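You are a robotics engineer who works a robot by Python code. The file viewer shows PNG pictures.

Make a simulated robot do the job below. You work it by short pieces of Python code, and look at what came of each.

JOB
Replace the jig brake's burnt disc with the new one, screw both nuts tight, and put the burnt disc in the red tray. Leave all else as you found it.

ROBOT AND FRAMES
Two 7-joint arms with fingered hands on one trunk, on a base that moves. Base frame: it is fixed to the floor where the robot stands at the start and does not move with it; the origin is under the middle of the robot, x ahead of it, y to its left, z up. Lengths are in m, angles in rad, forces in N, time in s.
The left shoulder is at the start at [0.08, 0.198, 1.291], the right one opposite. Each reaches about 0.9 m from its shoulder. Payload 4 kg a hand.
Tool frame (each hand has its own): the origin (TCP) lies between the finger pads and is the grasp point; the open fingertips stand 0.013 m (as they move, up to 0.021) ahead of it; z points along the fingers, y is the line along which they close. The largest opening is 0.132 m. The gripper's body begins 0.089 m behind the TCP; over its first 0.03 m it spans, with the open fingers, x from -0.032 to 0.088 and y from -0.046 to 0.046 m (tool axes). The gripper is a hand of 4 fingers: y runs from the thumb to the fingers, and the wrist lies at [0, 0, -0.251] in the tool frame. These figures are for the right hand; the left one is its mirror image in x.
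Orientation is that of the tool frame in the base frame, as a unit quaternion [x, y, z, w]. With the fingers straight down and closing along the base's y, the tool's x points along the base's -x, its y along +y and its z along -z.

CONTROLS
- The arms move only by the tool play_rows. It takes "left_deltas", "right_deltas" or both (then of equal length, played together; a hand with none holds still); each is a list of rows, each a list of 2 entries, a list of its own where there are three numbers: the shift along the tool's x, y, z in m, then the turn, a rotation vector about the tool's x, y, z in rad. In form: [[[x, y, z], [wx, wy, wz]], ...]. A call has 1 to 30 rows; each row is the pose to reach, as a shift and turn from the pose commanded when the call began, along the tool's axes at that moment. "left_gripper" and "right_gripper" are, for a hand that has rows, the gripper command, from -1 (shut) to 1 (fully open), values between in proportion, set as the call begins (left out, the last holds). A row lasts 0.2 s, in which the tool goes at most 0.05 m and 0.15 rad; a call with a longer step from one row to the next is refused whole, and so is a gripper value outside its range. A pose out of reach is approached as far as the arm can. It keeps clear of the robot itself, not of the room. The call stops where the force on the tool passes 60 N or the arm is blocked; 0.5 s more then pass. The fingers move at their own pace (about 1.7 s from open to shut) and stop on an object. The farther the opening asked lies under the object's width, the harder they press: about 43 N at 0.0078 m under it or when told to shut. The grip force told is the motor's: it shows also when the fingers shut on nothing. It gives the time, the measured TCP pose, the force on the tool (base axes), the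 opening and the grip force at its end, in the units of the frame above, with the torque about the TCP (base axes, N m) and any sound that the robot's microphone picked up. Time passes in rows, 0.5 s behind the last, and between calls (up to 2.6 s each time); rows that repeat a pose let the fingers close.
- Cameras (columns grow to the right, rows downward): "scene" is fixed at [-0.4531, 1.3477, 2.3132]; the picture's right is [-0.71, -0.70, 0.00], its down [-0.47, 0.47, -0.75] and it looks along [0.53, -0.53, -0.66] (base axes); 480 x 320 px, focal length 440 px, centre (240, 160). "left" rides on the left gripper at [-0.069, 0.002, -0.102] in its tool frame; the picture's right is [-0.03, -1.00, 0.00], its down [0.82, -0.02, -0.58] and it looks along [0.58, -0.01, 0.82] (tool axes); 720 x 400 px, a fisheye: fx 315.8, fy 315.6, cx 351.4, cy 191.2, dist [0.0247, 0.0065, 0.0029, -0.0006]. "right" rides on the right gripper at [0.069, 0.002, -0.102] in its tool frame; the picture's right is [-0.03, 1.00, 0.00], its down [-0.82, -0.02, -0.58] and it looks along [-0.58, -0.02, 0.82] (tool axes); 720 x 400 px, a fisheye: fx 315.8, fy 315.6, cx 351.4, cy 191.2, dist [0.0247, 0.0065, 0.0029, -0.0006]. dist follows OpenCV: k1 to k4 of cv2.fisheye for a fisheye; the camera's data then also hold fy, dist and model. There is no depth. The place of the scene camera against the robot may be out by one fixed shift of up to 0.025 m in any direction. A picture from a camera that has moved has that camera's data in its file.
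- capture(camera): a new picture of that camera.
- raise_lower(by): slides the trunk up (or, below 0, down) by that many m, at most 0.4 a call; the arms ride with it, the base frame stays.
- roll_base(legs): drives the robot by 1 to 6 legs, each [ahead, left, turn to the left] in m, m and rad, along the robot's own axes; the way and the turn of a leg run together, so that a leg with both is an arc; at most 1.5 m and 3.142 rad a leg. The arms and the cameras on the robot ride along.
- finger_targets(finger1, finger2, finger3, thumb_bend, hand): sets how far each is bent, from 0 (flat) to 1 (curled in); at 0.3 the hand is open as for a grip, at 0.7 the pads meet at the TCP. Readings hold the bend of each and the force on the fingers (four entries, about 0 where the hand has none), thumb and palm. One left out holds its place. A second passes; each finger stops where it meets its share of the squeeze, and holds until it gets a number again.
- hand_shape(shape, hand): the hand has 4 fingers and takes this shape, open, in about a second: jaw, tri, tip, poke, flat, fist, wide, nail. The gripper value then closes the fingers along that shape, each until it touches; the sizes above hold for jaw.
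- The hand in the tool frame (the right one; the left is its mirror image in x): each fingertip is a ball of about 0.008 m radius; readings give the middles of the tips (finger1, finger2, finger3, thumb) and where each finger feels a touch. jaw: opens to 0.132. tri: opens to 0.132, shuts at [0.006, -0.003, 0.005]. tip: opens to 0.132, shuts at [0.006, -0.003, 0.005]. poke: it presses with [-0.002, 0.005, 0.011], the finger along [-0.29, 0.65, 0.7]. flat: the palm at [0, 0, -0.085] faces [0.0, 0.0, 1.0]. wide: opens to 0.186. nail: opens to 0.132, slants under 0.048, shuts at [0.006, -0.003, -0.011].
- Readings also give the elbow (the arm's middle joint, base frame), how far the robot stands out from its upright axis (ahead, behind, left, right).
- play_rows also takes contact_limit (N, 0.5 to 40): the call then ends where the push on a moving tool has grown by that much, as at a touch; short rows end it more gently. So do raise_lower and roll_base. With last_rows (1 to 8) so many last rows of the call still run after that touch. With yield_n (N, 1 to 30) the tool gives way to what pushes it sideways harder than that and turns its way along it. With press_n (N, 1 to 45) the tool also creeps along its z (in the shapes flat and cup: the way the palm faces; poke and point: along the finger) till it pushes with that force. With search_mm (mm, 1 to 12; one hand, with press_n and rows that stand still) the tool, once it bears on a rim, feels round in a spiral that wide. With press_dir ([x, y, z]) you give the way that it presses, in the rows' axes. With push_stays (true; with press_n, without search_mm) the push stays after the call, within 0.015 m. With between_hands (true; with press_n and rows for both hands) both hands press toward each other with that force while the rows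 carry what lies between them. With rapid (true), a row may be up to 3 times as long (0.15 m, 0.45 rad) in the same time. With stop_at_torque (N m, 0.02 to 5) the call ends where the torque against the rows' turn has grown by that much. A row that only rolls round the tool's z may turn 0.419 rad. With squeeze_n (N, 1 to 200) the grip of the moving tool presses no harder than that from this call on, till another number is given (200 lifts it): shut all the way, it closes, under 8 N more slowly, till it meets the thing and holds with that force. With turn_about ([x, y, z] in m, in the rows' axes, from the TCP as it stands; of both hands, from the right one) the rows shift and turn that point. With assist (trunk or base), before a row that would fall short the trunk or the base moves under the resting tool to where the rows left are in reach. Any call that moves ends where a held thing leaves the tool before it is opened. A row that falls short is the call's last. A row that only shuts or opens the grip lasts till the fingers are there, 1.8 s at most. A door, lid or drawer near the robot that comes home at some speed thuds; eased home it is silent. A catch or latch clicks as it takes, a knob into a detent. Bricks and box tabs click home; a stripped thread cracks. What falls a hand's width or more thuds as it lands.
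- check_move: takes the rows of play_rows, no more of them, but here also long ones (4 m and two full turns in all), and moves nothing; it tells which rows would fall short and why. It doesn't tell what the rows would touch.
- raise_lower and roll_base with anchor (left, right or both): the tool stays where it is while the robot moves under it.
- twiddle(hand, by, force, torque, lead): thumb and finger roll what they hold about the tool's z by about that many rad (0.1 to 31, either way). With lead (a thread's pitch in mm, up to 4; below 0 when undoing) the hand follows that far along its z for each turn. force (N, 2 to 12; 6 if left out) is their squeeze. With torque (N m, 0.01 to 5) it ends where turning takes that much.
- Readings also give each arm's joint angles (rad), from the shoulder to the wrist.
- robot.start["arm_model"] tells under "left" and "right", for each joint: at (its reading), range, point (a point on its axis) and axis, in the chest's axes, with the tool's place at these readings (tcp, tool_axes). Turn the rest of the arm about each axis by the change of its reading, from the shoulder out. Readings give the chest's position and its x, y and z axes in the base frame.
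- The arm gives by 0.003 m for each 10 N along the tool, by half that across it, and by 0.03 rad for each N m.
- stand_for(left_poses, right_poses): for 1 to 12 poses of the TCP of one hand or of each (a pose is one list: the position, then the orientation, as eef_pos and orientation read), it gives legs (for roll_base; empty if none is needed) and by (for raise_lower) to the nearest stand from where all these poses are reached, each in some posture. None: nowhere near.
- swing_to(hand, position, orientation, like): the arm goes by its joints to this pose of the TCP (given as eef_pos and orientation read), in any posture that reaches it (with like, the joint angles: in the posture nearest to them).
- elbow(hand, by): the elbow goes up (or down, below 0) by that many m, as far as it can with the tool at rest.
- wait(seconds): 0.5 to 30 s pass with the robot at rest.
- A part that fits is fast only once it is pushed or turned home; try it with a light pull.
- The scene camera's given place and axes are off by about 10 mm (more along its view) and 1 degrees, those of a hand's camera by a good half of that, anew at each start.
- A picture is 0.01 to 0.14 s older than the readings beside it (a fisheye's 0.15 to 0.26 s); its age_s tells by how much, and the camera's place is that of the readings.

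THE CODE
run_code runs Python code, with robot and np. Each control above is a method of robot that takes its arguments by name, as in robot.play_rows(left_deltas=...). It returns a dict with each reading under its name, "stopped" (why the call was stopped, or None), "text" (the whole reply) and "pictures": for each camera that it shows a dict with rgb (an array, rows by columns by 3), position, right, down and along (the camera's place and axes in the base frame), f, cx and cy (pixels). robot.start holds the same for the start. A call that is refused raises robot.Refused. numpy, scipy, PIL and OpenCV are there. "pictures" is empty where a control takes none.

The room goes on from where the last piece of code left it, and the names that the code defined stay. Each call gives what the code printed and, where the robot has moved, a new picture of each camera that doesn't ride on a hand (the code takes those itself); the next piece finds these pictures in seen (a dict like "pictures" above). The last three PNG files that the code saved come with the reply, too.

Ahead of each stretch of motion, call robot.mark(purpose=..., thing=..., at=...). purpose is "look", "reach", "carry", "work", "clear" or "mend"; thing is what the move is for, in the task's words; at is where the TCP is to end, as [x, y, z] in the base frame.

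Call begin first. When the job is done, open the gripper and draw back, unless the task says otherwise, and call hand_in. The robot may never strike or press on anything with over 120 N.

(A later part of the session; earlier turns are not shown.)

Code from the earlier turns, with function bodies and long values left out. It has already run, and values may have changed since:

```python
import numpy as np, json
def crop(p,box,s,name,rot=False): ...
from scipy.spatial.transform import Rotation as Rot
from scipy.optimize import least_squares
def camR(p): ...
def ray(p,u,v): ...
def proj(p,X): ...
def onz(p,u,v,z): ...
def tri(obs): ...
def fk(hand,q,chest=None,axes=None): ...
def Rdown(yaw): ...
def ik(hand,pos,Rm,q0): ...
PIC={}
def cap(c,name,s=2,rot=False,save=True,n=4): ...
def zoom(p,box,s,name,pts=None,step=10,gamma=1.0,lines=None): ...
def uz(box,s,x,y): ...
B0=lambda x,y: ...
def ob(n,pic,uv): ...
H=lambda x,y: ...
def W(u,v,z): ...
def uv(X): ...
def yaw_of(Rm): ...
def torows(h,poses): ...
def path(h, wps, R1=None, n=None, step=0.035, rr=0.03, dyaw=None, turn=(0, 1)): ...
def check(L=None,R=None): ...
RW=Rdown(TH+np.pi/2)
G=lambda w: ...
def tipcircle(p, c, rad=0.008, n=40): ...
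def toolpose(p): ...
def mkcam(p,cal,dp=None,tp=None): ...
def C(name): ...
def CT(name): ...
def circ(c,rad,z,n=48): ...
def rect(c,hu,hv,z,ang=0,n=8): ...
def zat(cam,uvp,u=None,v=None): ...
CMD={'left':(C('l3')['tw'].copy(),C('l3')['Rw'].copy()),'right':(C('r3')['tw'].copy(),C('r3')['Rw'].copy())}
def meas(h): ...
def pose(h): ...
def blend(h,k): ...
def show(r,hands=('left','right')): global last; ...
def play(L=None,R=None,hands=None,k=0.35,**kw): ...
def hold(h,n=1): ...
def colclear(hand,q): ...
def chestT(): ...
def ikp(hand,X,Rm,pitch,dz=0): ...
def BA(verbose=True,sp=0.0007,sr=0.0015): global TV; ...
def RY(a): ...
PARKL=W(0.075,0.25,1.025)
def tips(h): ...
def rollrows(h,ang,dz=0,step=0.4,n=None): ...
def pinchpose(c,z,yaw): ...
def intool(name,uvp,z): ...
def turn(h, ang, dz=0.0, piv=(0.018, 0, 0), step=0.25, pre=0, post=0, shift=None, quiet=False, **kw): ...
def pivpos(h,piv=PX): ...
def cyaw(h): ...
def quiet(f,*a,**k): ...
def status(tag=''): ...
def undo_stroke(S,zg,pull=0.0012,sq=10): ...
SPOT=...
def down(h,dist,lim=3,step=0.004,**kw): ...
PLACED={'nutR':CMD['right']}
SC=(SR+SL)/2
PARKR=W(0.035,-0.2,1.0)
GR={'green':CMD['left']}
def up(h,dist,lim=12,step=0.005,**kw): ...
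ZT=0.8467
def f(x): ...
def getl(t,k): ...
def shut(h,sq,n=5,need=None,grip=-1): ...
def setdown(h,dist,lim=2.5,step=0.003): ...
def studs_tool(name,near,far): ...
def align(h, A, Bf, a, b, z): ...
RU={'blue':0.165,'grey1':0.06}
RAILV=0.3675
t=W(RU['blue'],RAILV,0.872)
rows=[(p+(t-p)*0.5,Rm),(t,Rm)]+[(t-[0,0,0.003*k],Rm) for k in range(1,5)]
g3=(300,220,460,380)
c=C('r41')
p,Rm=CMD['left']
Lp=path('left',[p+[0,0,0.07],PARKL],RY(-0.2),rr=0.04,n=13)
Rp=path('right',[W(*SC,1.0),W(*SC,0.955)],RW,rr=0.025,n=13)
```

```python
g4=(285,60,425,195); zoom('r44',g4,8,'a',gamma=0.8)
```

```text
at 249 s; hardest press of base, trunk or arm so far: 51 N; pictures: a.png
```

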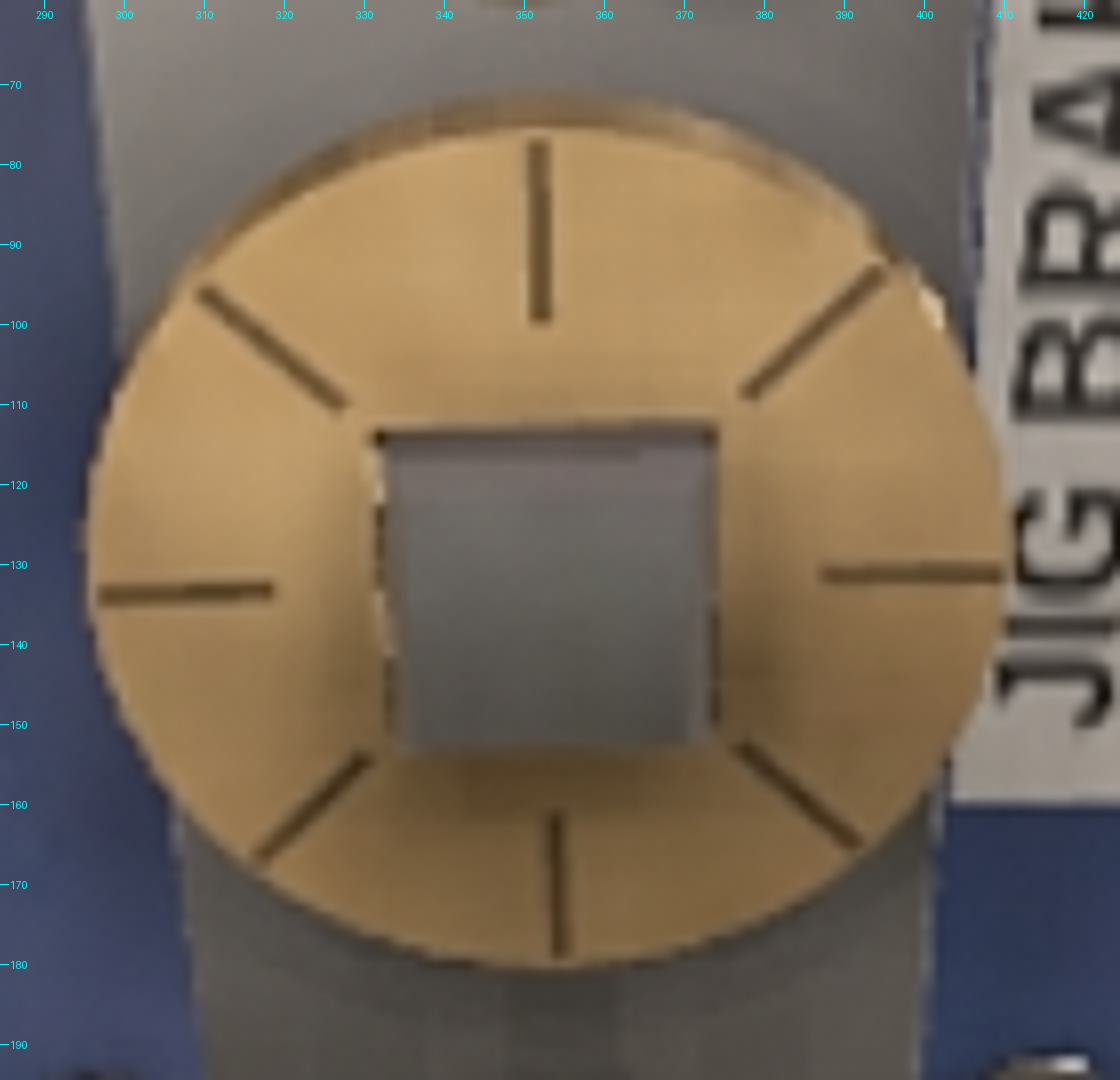

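```python
from scipy.ndimage import map_coordinates, gaussian_filter
def samp(img,P_): return map_coordinates(img,[P_[:,1],P_[:,0]],order=1,mode='nearest')
RD=0.0298
def discfit(name,x0,y0,z0,a0=0.0,fitz=True,fitR=False,rim=(0,360),tilt=False,out=None,skip=(),zoomS=6):
    # pose in the tool frame (x,y,z of the top face centre, angle about tool z)
    cam=CT(name); rgb=PIC[name]['rgb']; gray=rgb.mean(2); chroma=(rgb[...,0]-rgb[...,2])/(rgb.sum(2)+20)
    x=np.array([x0,y0,z0,a0,RD,0,0.])
    def P3(x,r,a):
        Rm=Rot.from_rotvec([x[5],x[6],0]).as_matrix()
        return x[:3]+np.stack([r*np.cos(a+x[3]),r*np.sin(a+x[3]),0*r*a],-1)@Rm.T
    for it,wd in enumerate([0.003,0.0022,0.0016]):
        gp=[];gk=[]
        for k in range(8):
            if k in skip: continue
            for rr_ in np.linspace(0.0195,0.0265,6):
                s=np.linspace(-wd,wd,41); pts=proj(cam,P3(x,np.hypot(rr_,s),k*np.pi/4+s/rr_)); g=samp(gray,pts); ch=samp(chroma,pts)
                if min(ch[0],ch[-1])<0.09: continue
                d=np.linspace(g[:4].mean(),g[-4:].mean(),41)-g
                if d.max()<0.14*g.max(): continue
                w=np.clip(d-0.5*d.max(),0,None); i=(w*np.arange(41)).sum()/w.sum()
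                gp.append([np.interp(i,range(41),pts[:,0]),np.interp(i,range(41),pts[:,1])]); gk.append(k)
        rp=[]
        for a in np.radians(np.arange(0,360,6.)):
            if np.cos(a)*(1 if PIC[name]['cam']=='right' else -1)>0.25: continue   # skip the side whose wall faces the camera
            s=np.linspace(-wd,wd,41); pts=proj(cam,P3(x,x[4]+s,np.full(41,a-x[3]))); ch=samp(chroma,pts); r_=samp(rgb[...,0]-rgb[...,2],pts)
            if ch[:4].mean()<0.10 or ch[-4:].mean()>0.6*ch[:4].mean(): continue
            lv=(r_[:6].mean()+r_[-6:].mean())/2; j=np.where((r_[:-1]>=lv)&(r_[1:]<lv))[0]
            if len(j)==0: continue
            j=j[-1]; i=j+(r_[j]-lv)/(r_[j]-r_[j+1]); rp.append([np.interp(i,range(41),pts[:,0]),np.interp(i,range(41),pts[:,1])])
        gr=np.array([ray(cam,*q)[1] for q in gp]); rr2=np.array([ray(cam,*q)[1] for q in rp]); o=cam['position']; gk=np.array(gk)
        free=[0,1,3]+([2] if fitz else [])+([4] if fitR else [])+([5,6] if tilt else [])
        def f(v):
            y=x.copy(); y[free]=v; Rm=Rot.from_rotvec([y[5],y[6],0]).as_matrix()
            def loc(D):
                o_=(o-y[:3])@Rm; D_=D@Rm; return (o_+D_*(-o_[2]/D_[:,2:3]))[:,:2]
            g=loc(gr); a=gk*np.pi/4+y[3]; res=list(-g[:,0]*np.sin(a)+g[:,1]*np.cos(a))
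            if len(rr2): res+=list(np.linalg.norm(loc(rr2),axis=1)-y[4])
            return np.array(res)*1000
        s=least_squares(f,x[free],loss='soft_l1',f_scale=0.2,x_scale=0.001); x[free]=s.x
    print('disc',name,'xyz',x[:3],'ang %.4f R %.4f'%(x[3],x[4]),'tilt',x[5:],'n',len(gp),len(rp),'rms mm %.2f'%np.sqrt(np.mean(s.fun**2)))
    if out:
        cpx=proj(cam,x[:3])[0]; ring=proj(cam,P3(x,np.full(60,x[4]),np.linspace(0,6.283,60))); lo=ring.min(0)-15; hi=ring.max(0)+15
        zoom(name,(int(max(lo[0],0)),int(max(lo[1],0)),int(hi[0]),int(hi[1])),zoomS,out,pts=gp+rp,gamma=0.8,lines=[ring])
    return x
c=C('r44'); print('disc centre',zat(c,uz(g4,8,547,584),v=SC[1]), 'hub top',zat(c,uz(g4,8,549,622),v=SC[1]))
print('hole',[uv(onz(c,*uz(g4,8,x,y),0.916))[:2] for x,y in [(370,430),(720,422),(719,720),(384,725)]])
print('hub',[uv(onz(c,*uz(g4,8,x,y),0.921))[:2] for x,y in [(405,497),(692,492),(690,745),(412,750)]])
x=discfit('r44',0,0,0.9552-0.916,fitz=False,fitR=True,out='a')
```

```text
disc centre [ 0.0036 -0.0017  0.9183] hub top [ 0.0035 -0.0017  0.9236]
hole [array([ 0.0141, -0.0113]), array([-0.007 , -0.0113]), array([-0.0072,  0.0093]), array([0.0143, 0.0091])]
hub [array([ 0.0118, -0.0089]), array([-0.0051, -0.0089]), array([-0.0051,  0.0083]), array([0.0122, 0.0083])]
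disc r44 xyz [-0.0005 -0.0011  0.0392] ang -0.0051 R 0.0290 tilt [0. 0.] n 48 35 rms mm 0.08
at 249 s; hardest press of base, trunk or arm so far: 51 N; pictures: a.png
```

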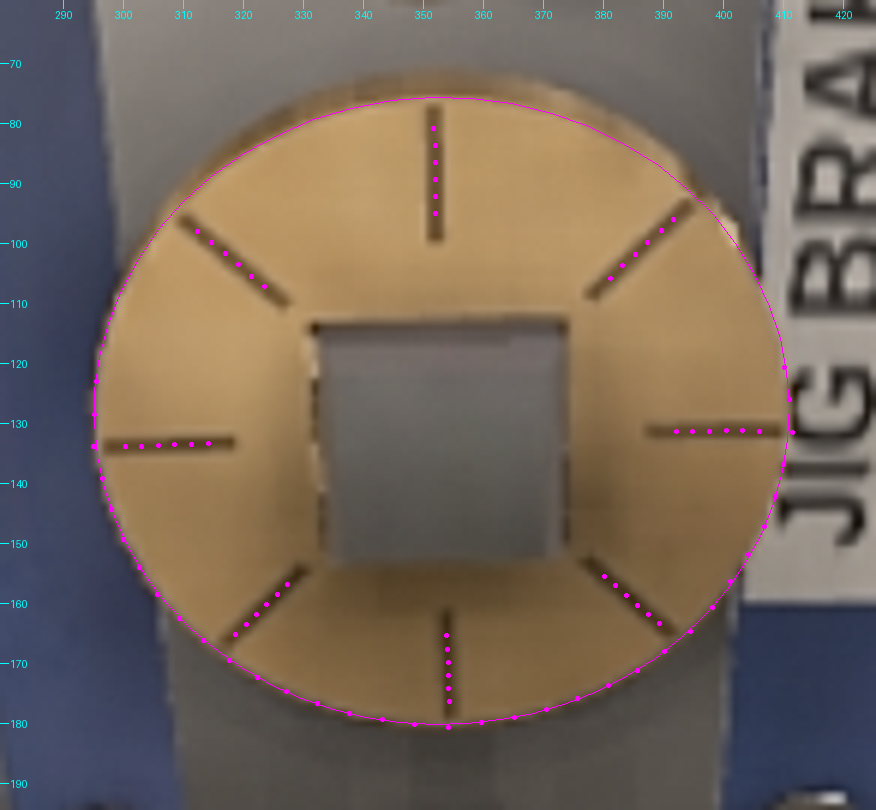

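```python
RD=0.029
p,Rm=CMD['right']; t=p+Rm@np.r_[x[:2],0]; t[2]=0.918; R1=Rm@Rot.from_rotvec([0,0,x[3]]).as_matrix()
r=play(R=path('right',[t],R1,n=6),k=0.2)
ok=shut('right',10,n=5,grip=G(0.036)); tips('right'); print(uv(meas('right')[0]))
GR['d1']=CMD['right']
cap('right','r45'); x=discfit('r45',0,0,0.002,out='a',zoomS=5)
```

```text
t 250.3 stopped None chest z 1.391
right uvz [ 0.003  -0.0006  0.9179] (cmd [ 0.0036 -0.001   0.918 ] ) yaw 0.000 tilt [-0.001 -0.004] F [-0.6, -0.2, 0.1] T [0.05, 0.04, -0.02] w 0.0651 gf 0.1 ff [0.0, 0.0, 0.0, 0.0, 0.1, 0.1] q [-0.737, -0.162, 0.871, 1.14, 2.269, 2.344, -0.133]
  >> hardest press of base, trunk or arm so far: 51 N | stops so far: 1
shut right w 0.0429 gf 9.9 ff [8.6, 8.4, 7.9, 0.0, 7.6, 0.1] F [-0.21, -0.31, 2.34]
  tips [[0.0186, 0.0283, 0.0054], [-0.0187, 0.0279, 0.0051], [-0.0177, -0.0283, 0.0052], [0.0191, -0.0294, 0.0049]] touch [[0.0165, 0.0251, 0.0058], [-0.0162, 0.0257, 0.0068], [-0.0161, -0.0243, 0.0067], [0.016, -0.024, 0.0052]]
[0.0035 0.     0.92  ]
disc r45 xyz [0.     0.0002 0.0028] ang 0.0015 R 0.0290 tilt [0. 0.] n 48 34 rms mm 0.22
at 252 s; hardest press of base, trunk or arm so far: 51 N; pictures: scene, r45.png, a.png
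```

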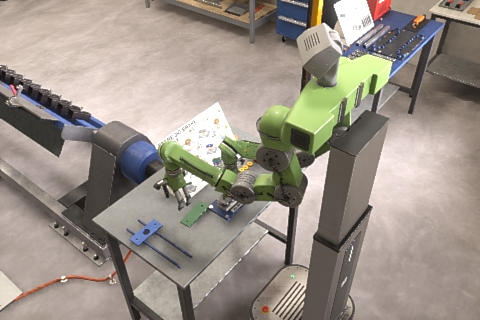

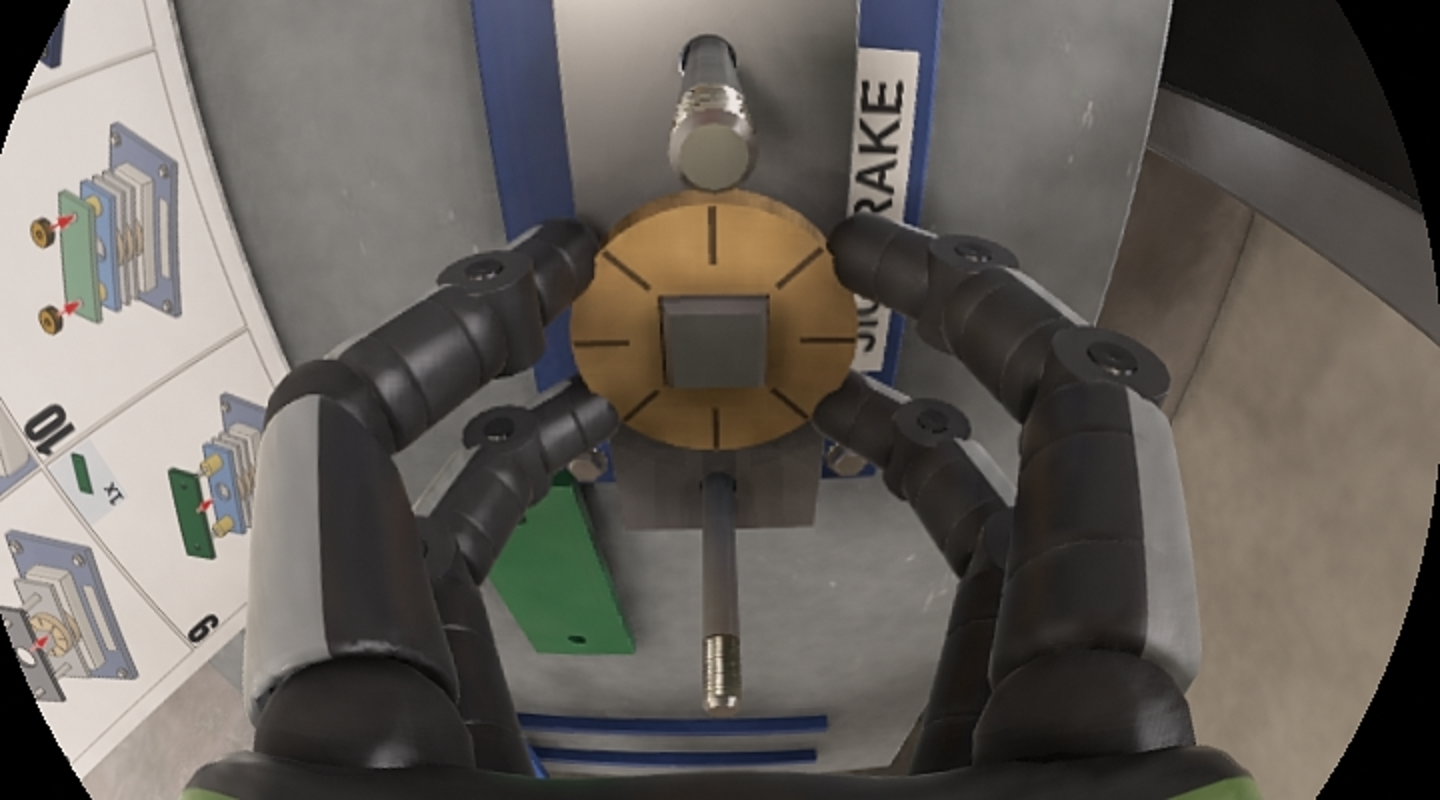

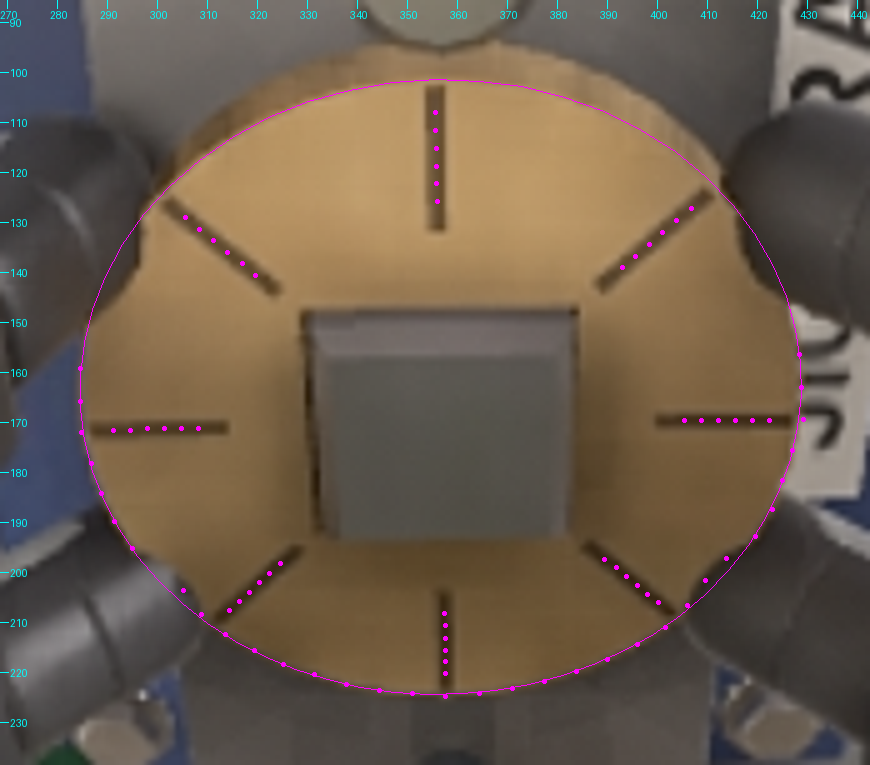

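```python
SPOT['d1']=np.array([0.005,-0.235]); SPOT['d2']=np.array([0.005,-0.162])
robot.mark(purpose='carry',thing='top disc to the table',at=W(*SPOT['d1'],0.863).tolist())
r=up('right',0.02,lim=8,k=0.2); tips('right')
cap('right','r46',save=False); x=discfit('r46',0,0,0.003,tilt=True)
if not r['stopped'] and min(r['right_finger forces'][i] for i in (0,1,2,4))>2:
    r=play(R=path('right',[W(*SC,0.998),W(SPOT['d1'][0],-0.14,0.998),W(*SPOT['d1'],0.92),W(*SPOT['d1'],0.873)],RW,rr=[0.015,0.05,0.03],step=0.025)); tips('right')
    cap('right','r47'); x=discfit('r47',0,0,0.003,tilt=True)
```

```text
t 253.1 stopped None chest z 1.3917
right uvz [ 0.0026 -0.001   0.9378] (cmd [ 0.0035 -0.0009  0.938 ] ) yaw 0.000 tilt [-0.    -0.002] F [0.6, -1.0, -1.0] T [-0.01, -0.01, 0.01] w 0.0427 gf 10.2 ff [8.7, 7.8, 7.4, 0.1, 8.2, 0.0] q [-0.737, -0.185, 0.939, 1.136, 2.217, 2.419, -0.187]
  >> hardest press of base, trunk or arm so far: 51 N | stops so far: 1
  tips [[0.0186, 0.0283, 0.0054], [-0.0187, 0.0279, 0.0051], [-0.0177, -0.0283, 0.0052], [0.0191, -0.0294, 0.0049]] touch [[0.015, 0.0234, 0.0053], [-0.0151, 0.0224, 0.0047], [-0.015, -0.0235, 0.0042], [0.016, -0.0232, 0.0053]]
disc r46 xyz [-0.     0.     0.003] ang 0.0033 R 0.0290 tilt [0.0002 0.0021] n 48 33 rms mm 0.22
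t 258.1 stopped None chest z 1.3917
right uvz [ 0.0053 -0.2348  0.8721] (cmd [ 0.005 -0.235  0.873] ) yaw 0.000 tilt [ 0.    -0.003] F [0.5, 0.0, -1.0] T [-0.01, 0.01, 0.0] w 0.0423 gf 9.9 ff [9.0, 8.6, 8.8, 0.0, 9.2, 0.1] q [-0.14, -0.574, 0.951, 1.367, 2.382, 2.169, -0.618]
  >> hardest press of base, trunk or arm so far: 51 N | stops so far: 1
  tips [[0.0186, 0.0283, 0.0054], [-0.0187, 0.0279, 0.0051], [-0.0177, -0.0283, 0.0052], [0.0183, -0.0291, 0.005]] touch [[0.0152, 0.0243, 0.0049], [-0.0148, 0.0241, 0.0048], [-0.0163, -0.0237, 0.0054], [0.0144, -0.0237, 0.0052]]
disc r47 xyz [0.     0.0001 0.0029] ang 0.0024 R 0.0290 tilt [-0.0038  0.0091] n 48 33 rms mm 0.23
at 258 s; hardest press of base, trunk or arm so far: 51 N; pictures: scene, r47.png
```

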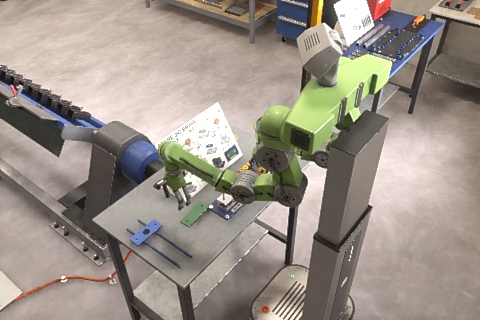

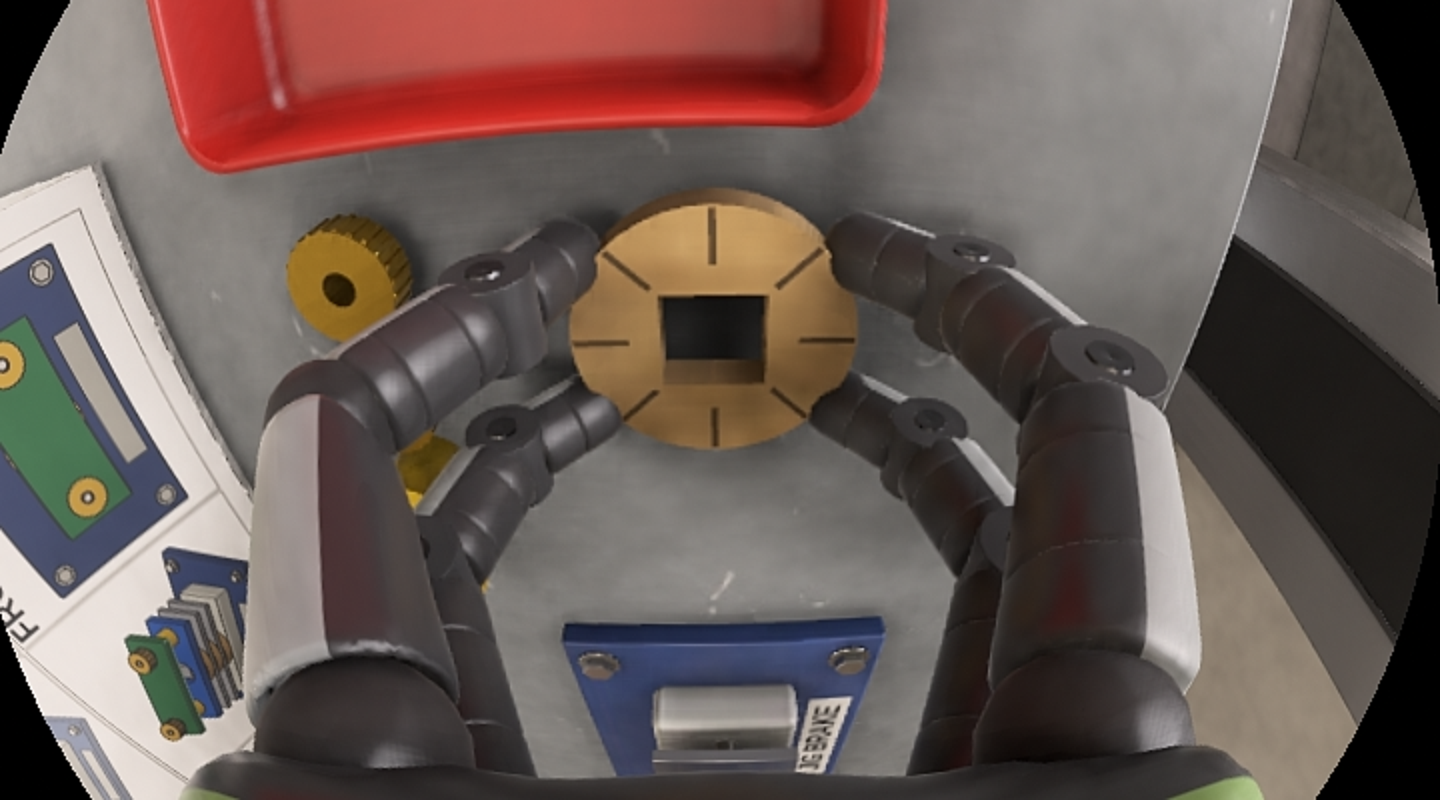

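```python
r=setdown('right',0.016,lim=3); tips('right'); PLACED['d1']=CMD['right']
cap('right','r48',save=False); x=discfit('r48',0,0,0.003,tilt=True)
robot.mark(purpose='clear',thing='top disc on the table',at=PARKR.tolist())
r=play(R=hold('right',2),right_gripper=G(0.064),k=0.3); tips('right')
cap('right','r49'); x=discfit('r49',0,0,0.005,tilt=True)
```

```text
setdown right touch [ 0.0058 -0.2354  0.8639] F [0.0, 0.7, 0.3] ff [9.0, 8.4, 8.7, 0.0, 9.5, 0.1] 
  tips [[0.0186, 0.0283, 0.0054], [-0.0187, 0.0279, 0.0051], [-0.0177, -0.0283, 0.0052], [0.0183, -0.0291, 0.005]] touch [[0.0152, 0.0244, 0.0049], [-0.0149, 0.0231, 0.0053], [-0.0162, -0.0219, 0.0048], [0.016, -0.0236, 0.005]]
disc r48 xyz [0.     0.0001 0.0028] ang 0.0026 R 0.0290 tilt [-0.0024  0.0068] n 48 33 rms mm 0.22
t 261.5 stopped None chest z 1.3922
right uvz [ 0.005  -0.2347  0.8643] (cmd [ 0.0058 -0.2354  0.8639] ) yaw -0.001 tilt [-0.002 -0.002] F [-0.3, -0.2, 0.2] T [0.03, 0.02, 0.02] w 0.0655 gf 0.0 ff [0.6, 0.7, 0.1, 0.0, 0.0, 0.0] q [-0.138, -0.562, 0.925, 1.36, 2.402, 2.14, -0.6]
  >> hardest press of base, trunk or arm so far: 51 N | stops so far: 1
  tips [[0.0173, 0.0411, 0.0046], [-0.0181, 0.0402, 0.0056], [-0.0182, -0.0422, 0.0044], [0.0199, -0.0399, 0.0049]] touch [[0.0172, 0.0423, 0.0137], [-0.0192, 0.0409, 0.0138], None, None]
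disc r49 xyz [ 0.0001 -0.0007  0.0062] ang 0.0307 R 0.0290 tilt [-0.      0.0015] n 48 35 rms mm 0.05
at 262 s; hardest press of base, trunk or arm so far: 51 N; pictures: scene, r49.png
```

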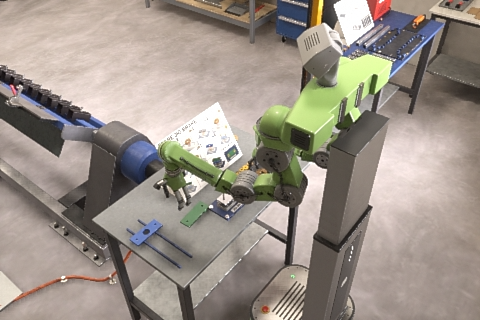

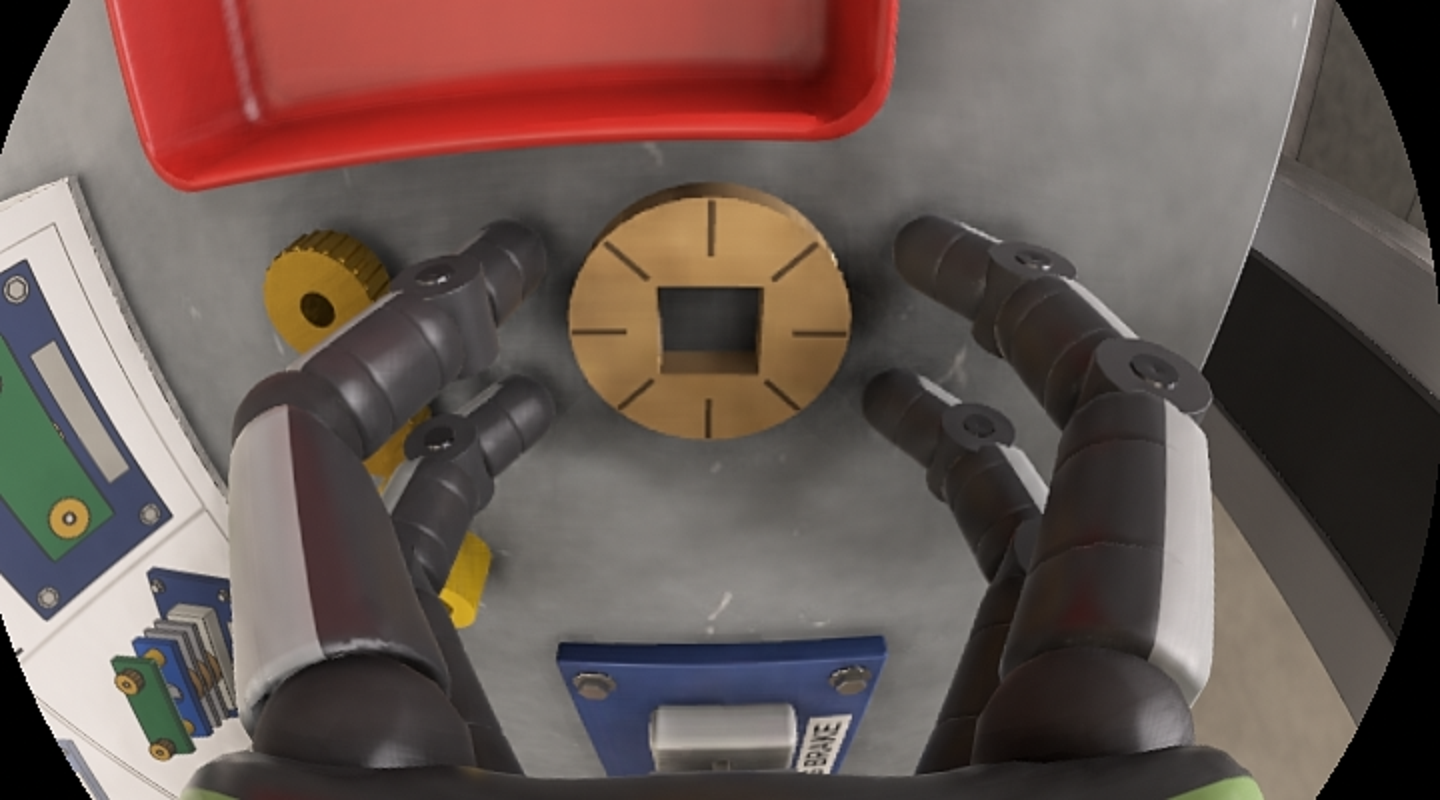

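```python
DISC={'d1':(C('r49')['tw']+C('r49')['Rw']@x[:3],x[3])}
p,Rm=CMD['right']
robot.mark(purpose='reach',thing='upper steel plate',at=W(*SC,0.9095).tolist())
Rp=path('right',[p+[0,0,0.07],PARKR],RW,rr=0.04,n=8)
Lp=path('left',[W(0.05,0.12,1.015),W(*SC,1.0),W(*SC,0.945)],RW,rr=[0.06,0.025])
r=play(Lp,Rp)
cap('left','l50'); cap('right','r50',save=False); zoom('r50',(320,200,460,340),7,'a',gamma=0.7)
```

```text
t 265.2 stopped None chest z 1.3951
left uvz [ 0.0037 -0.0011  0.9443] (cmd [ 0.0027 -0.0017  0.945 ] ) yaw -0.003 tilt [0.001 0.005] F [-0.3, -0.1, 0.4] T [-0.03, -0.03, 0.0] w 0.0709 gf 0.0 ff [0.0, 0.0, 0.0, 0.1, 0.0, 0.1] q [-0.375, -0.578, 1.14, 1.335, 2.199, 2.436, -0.567]
right uvz [ 0.0353 -0.2012  1.0006] (cmd [ 0.035 -0.2    1.   ] ) yaw -0.001 tilt [-0.001  0.004] F [0.6, -0.3, 0.3] T [-0.05, -0.01, -0.02] w 0.0639 gf 0.0 ff [0.0, 0.0, 0.0, 0.0, 0.1, 0.1] q [-0.222, -0.543, 1.3, 1.253, 2.002, 2.697, -0.922]
  >> hardest press of base, trunk or arm so far: 51 N | stops so far: 1
at 265 s; hardest press of base, trunk or arm so far: 51 N; pictures: scene, l50.png, a.png
```

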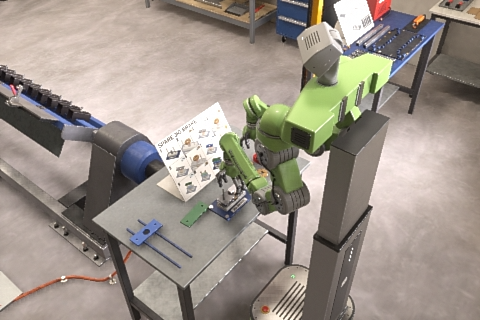

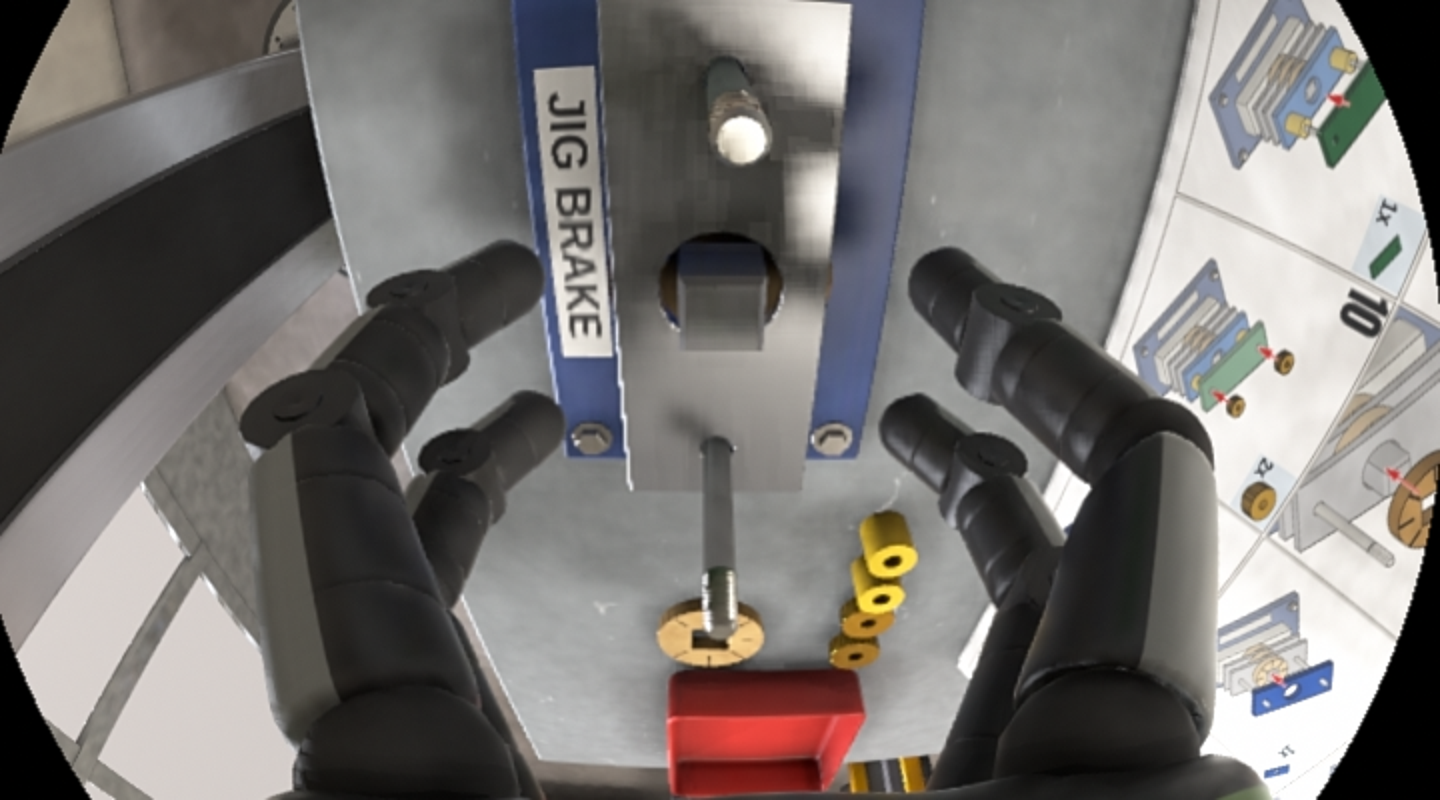

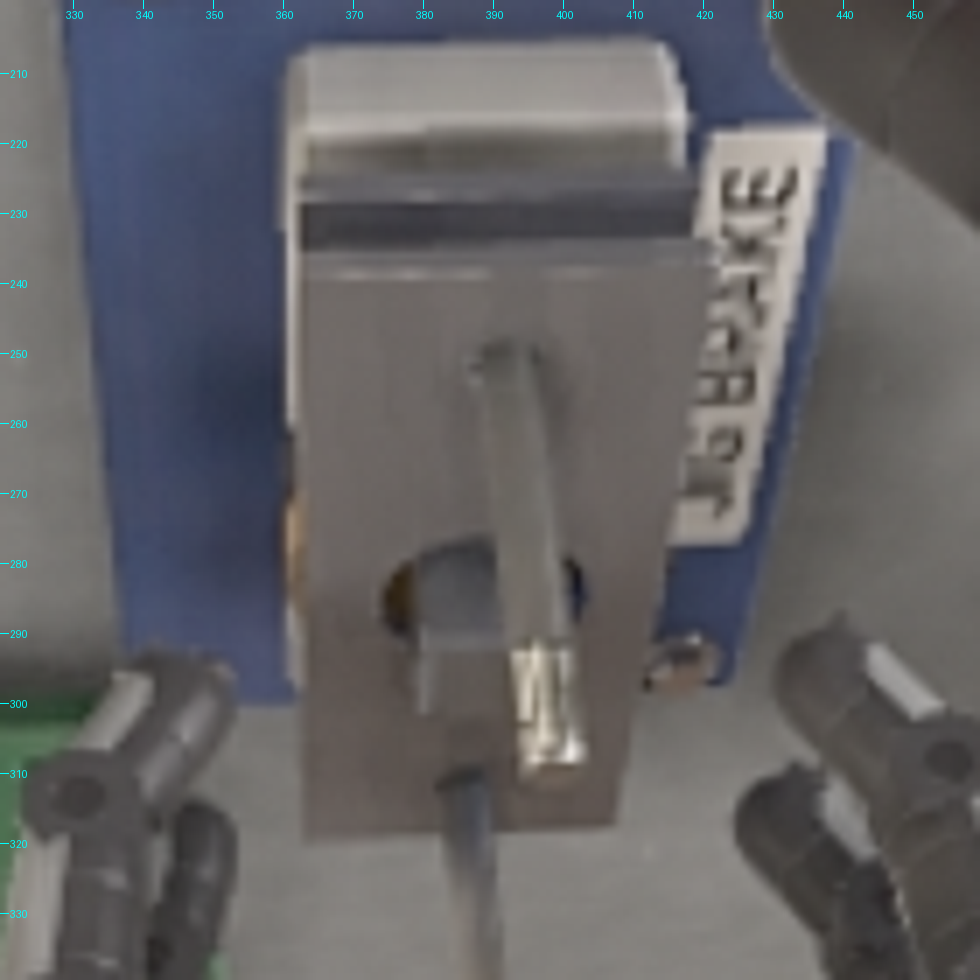

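```python
A,Bf=studs_tool('l50',H(741,139),H(720,630)); print(A,Bf)
t,R1=align('left',A,Bf,[-0.052,0,0],[0.052,0,0],0.9102)
r=play(L=path('left',[t],R1,n=6),k=0.2)
ok=shut('left',14,n=5,grip=G(0.045)); tips('left'); print(uv(meas('left')[0]))
GR['g1']=CMD['left']
cap('left','l51'); cap('right','r51',save=False); zoom('r51',(320,200,460,340),7,'a',gamma=0.7)
```

```text
[-0.0524  0.0009 -0.0243] [ 0.0532  0.0005 -0.0243]
  align shift uv [-0.0007 -0.0004] turn 0.0038 span 0.1056 / 0.1040
t 266.6 stopped None chest z 1.3951
left uvz [ 0.0018 -0.0016  0.9094] (cmd [ 0.0023 -0.0019  0.9102] ) yaw 0.006 tilt [ 0.003 -0.002] F [1.0, 1.0, 0.2] T [0.01, 0.06, -0.04] w 0.0709 gf 0.1 ff [0.0, 0.0, 0.0, 0.1, 0.1, 0.0] q [-0.374, -0.536, 1.005, 1.361, 2.297, 2.304, -0.464]
  >> hardest press of base, trunk or arm so far: 51 N | stops so far: 1
shut left w 0.0506 gf 14.0 ff [10.9, 10.6, 10.5, 0.0, 11.0, 0.0] F [0.41, 0.17, -0.09]
  tips [[-0.0182, 0.0321, 0.0041], [0.0174, 0.0312, 0.0052], [0.0185, -0.0332, 0.0047], [-0.0178, -0.032, 0.0041]] touch [[-0.0177, 0.027, 0.0038], [0.0175, 0.0275, 0.0056], [0.0186, -0.027, 0.005], [-0.018, -0.0271, 0.0049]]
[ 0.0017 -0.0015  0.9091]
at 268 s; hardest press of base, trunk or arm so far: 51 N; pictures: scene, l51.png, a.png
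```

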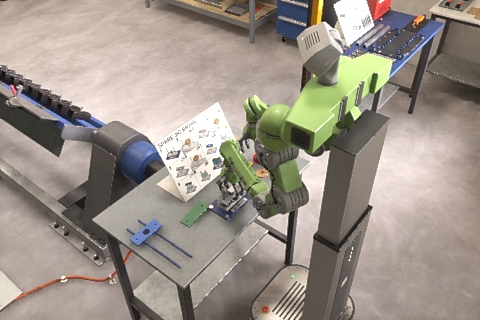

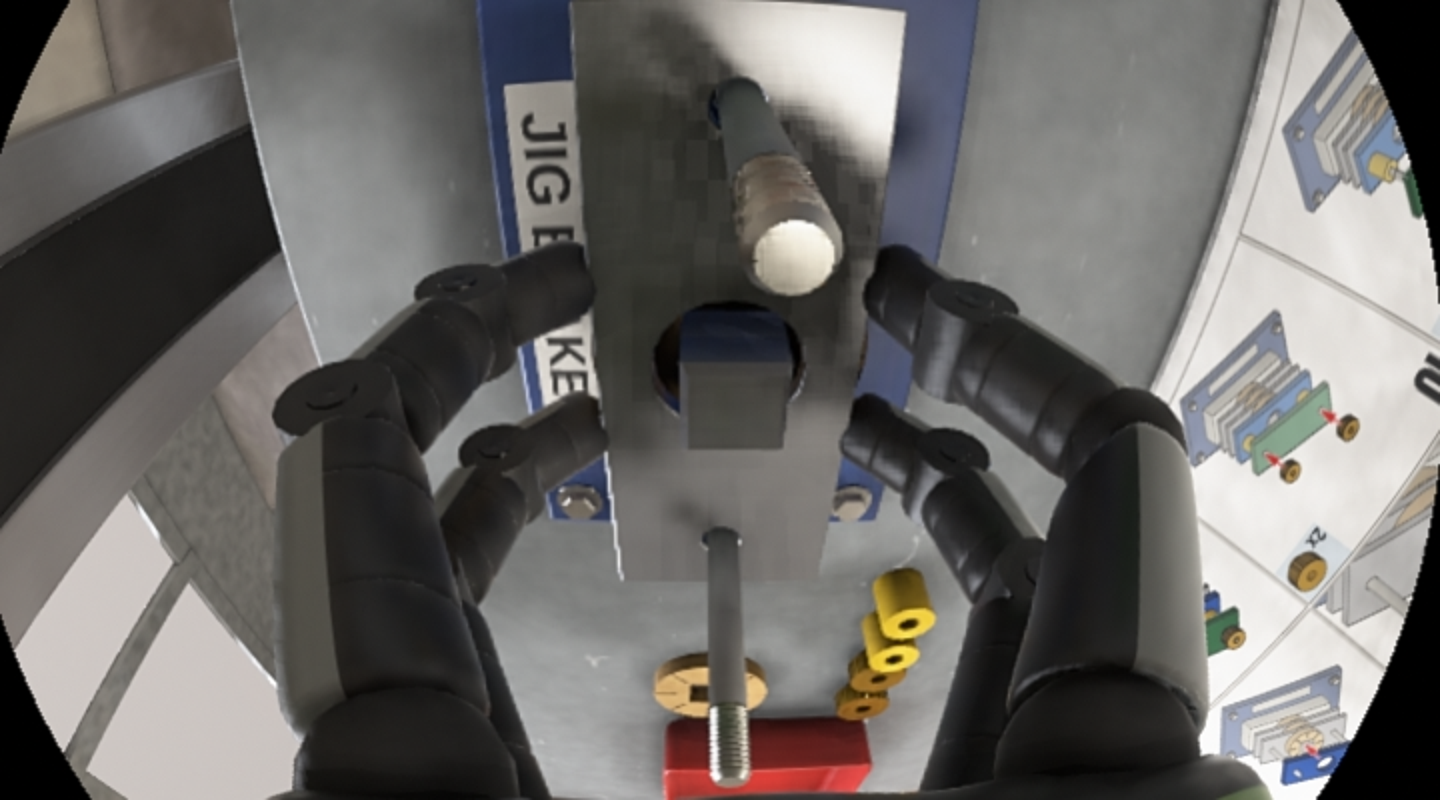

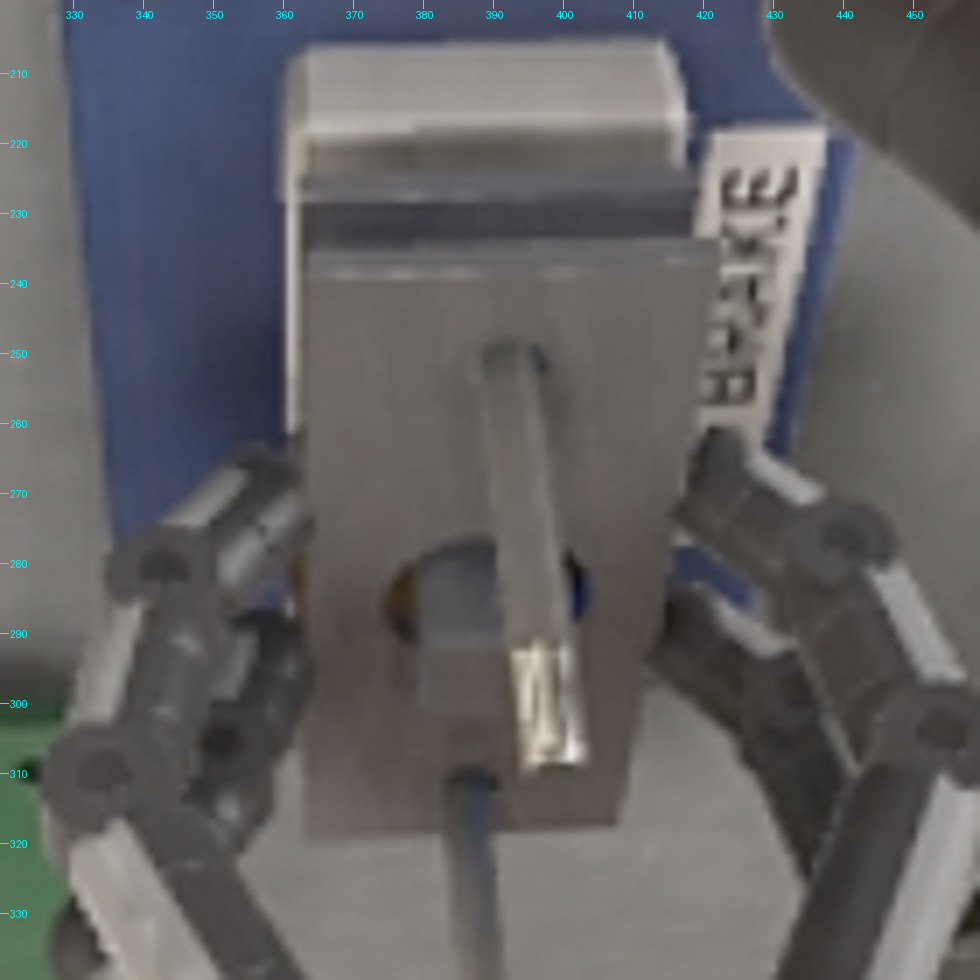

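```python
robot.mark(purpose='carry',thing='upper steel plate to the rails',at=W(RU['grey1'],RAILV,0.865).tolist())
r=up('left',0.085,lim=10,k=0.2)
cap('left','l52',save=False)
if not r['stopped']:
    r=play(L=path('left',[W(0.015,0.11,0.997),W(0.06,0.25,0.95),W(RU['grey1'],RAILV-0.0005,0.91),W(RU['grey1'],RAILV-0.0005,0.875)],RW,rr=[0.05,0.06,0.02],step=0.025)); print(colclear('left',r['left_joint angles'])); tips('left')
cap('left','l53'); cap('right','r53',save=False); zoom('r53',(320,200,460,340),6,'a',gamma=0.7)
```

```text
t 272.3 stopped None chest z 1.3951
left uvz [ 0.0031 -0.0025  0.9943] (cmd [ 0.0022 -0.0018  0.995 ] ) yaw 0.005 tilt [ 0.004 -0.003] F [-0.1, -0.4, -3.1] T [0.0, 0.0, -0.02] w 0.0506 gf 14.4 ff [10.8, 10.7, 10.6, 0.1, 11.0, 0.0] q [-0.375, -0.654, 1.347, 1.293, 2.063, 2.616, -0.7]
  >> hardest press of base, trunk or arm so far: 51 N | stops so far: 1
t 277.3 stopped None chest z 1.396
left uvz [0.0602 0.3691 0.8736] (cmd [0.06  0.367 0.875] ) yaw 0.003 tilt [0.005 0.003] F [0.6, 0.3, -2.5] T [0.05, -0.01, 0.01] w 0.0506 gf 13.9 ff [10.7, 10.5, 10.5, 0.1, 10.8, 0.0] q [0.602, -0.084, 0.895, 0.84, 2.47, 2.016, -1.269]
  >> hardest press of base, trunk or arm so far: 51 N | stops so far: 1
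0.11114579428293583
  tips [[-0.0182, 0.0321, 0.0041], [0.0174, 0.0312, 0.0052], [0.0178, -0.0321, 0.0046], [-0.0178, -0.032, 0.0041]] touch [[-0.0177, 0.0268, 0.0035], [0.0182, 0.0277, 0.0047], [0.0185, -0.0267, 0.0056], [-0.0186, -0.0261, 0.004]]
at 277 s; hardest press of base, trunk or arm so far: 51 N; pictures: scene, l53.png, a.png
```

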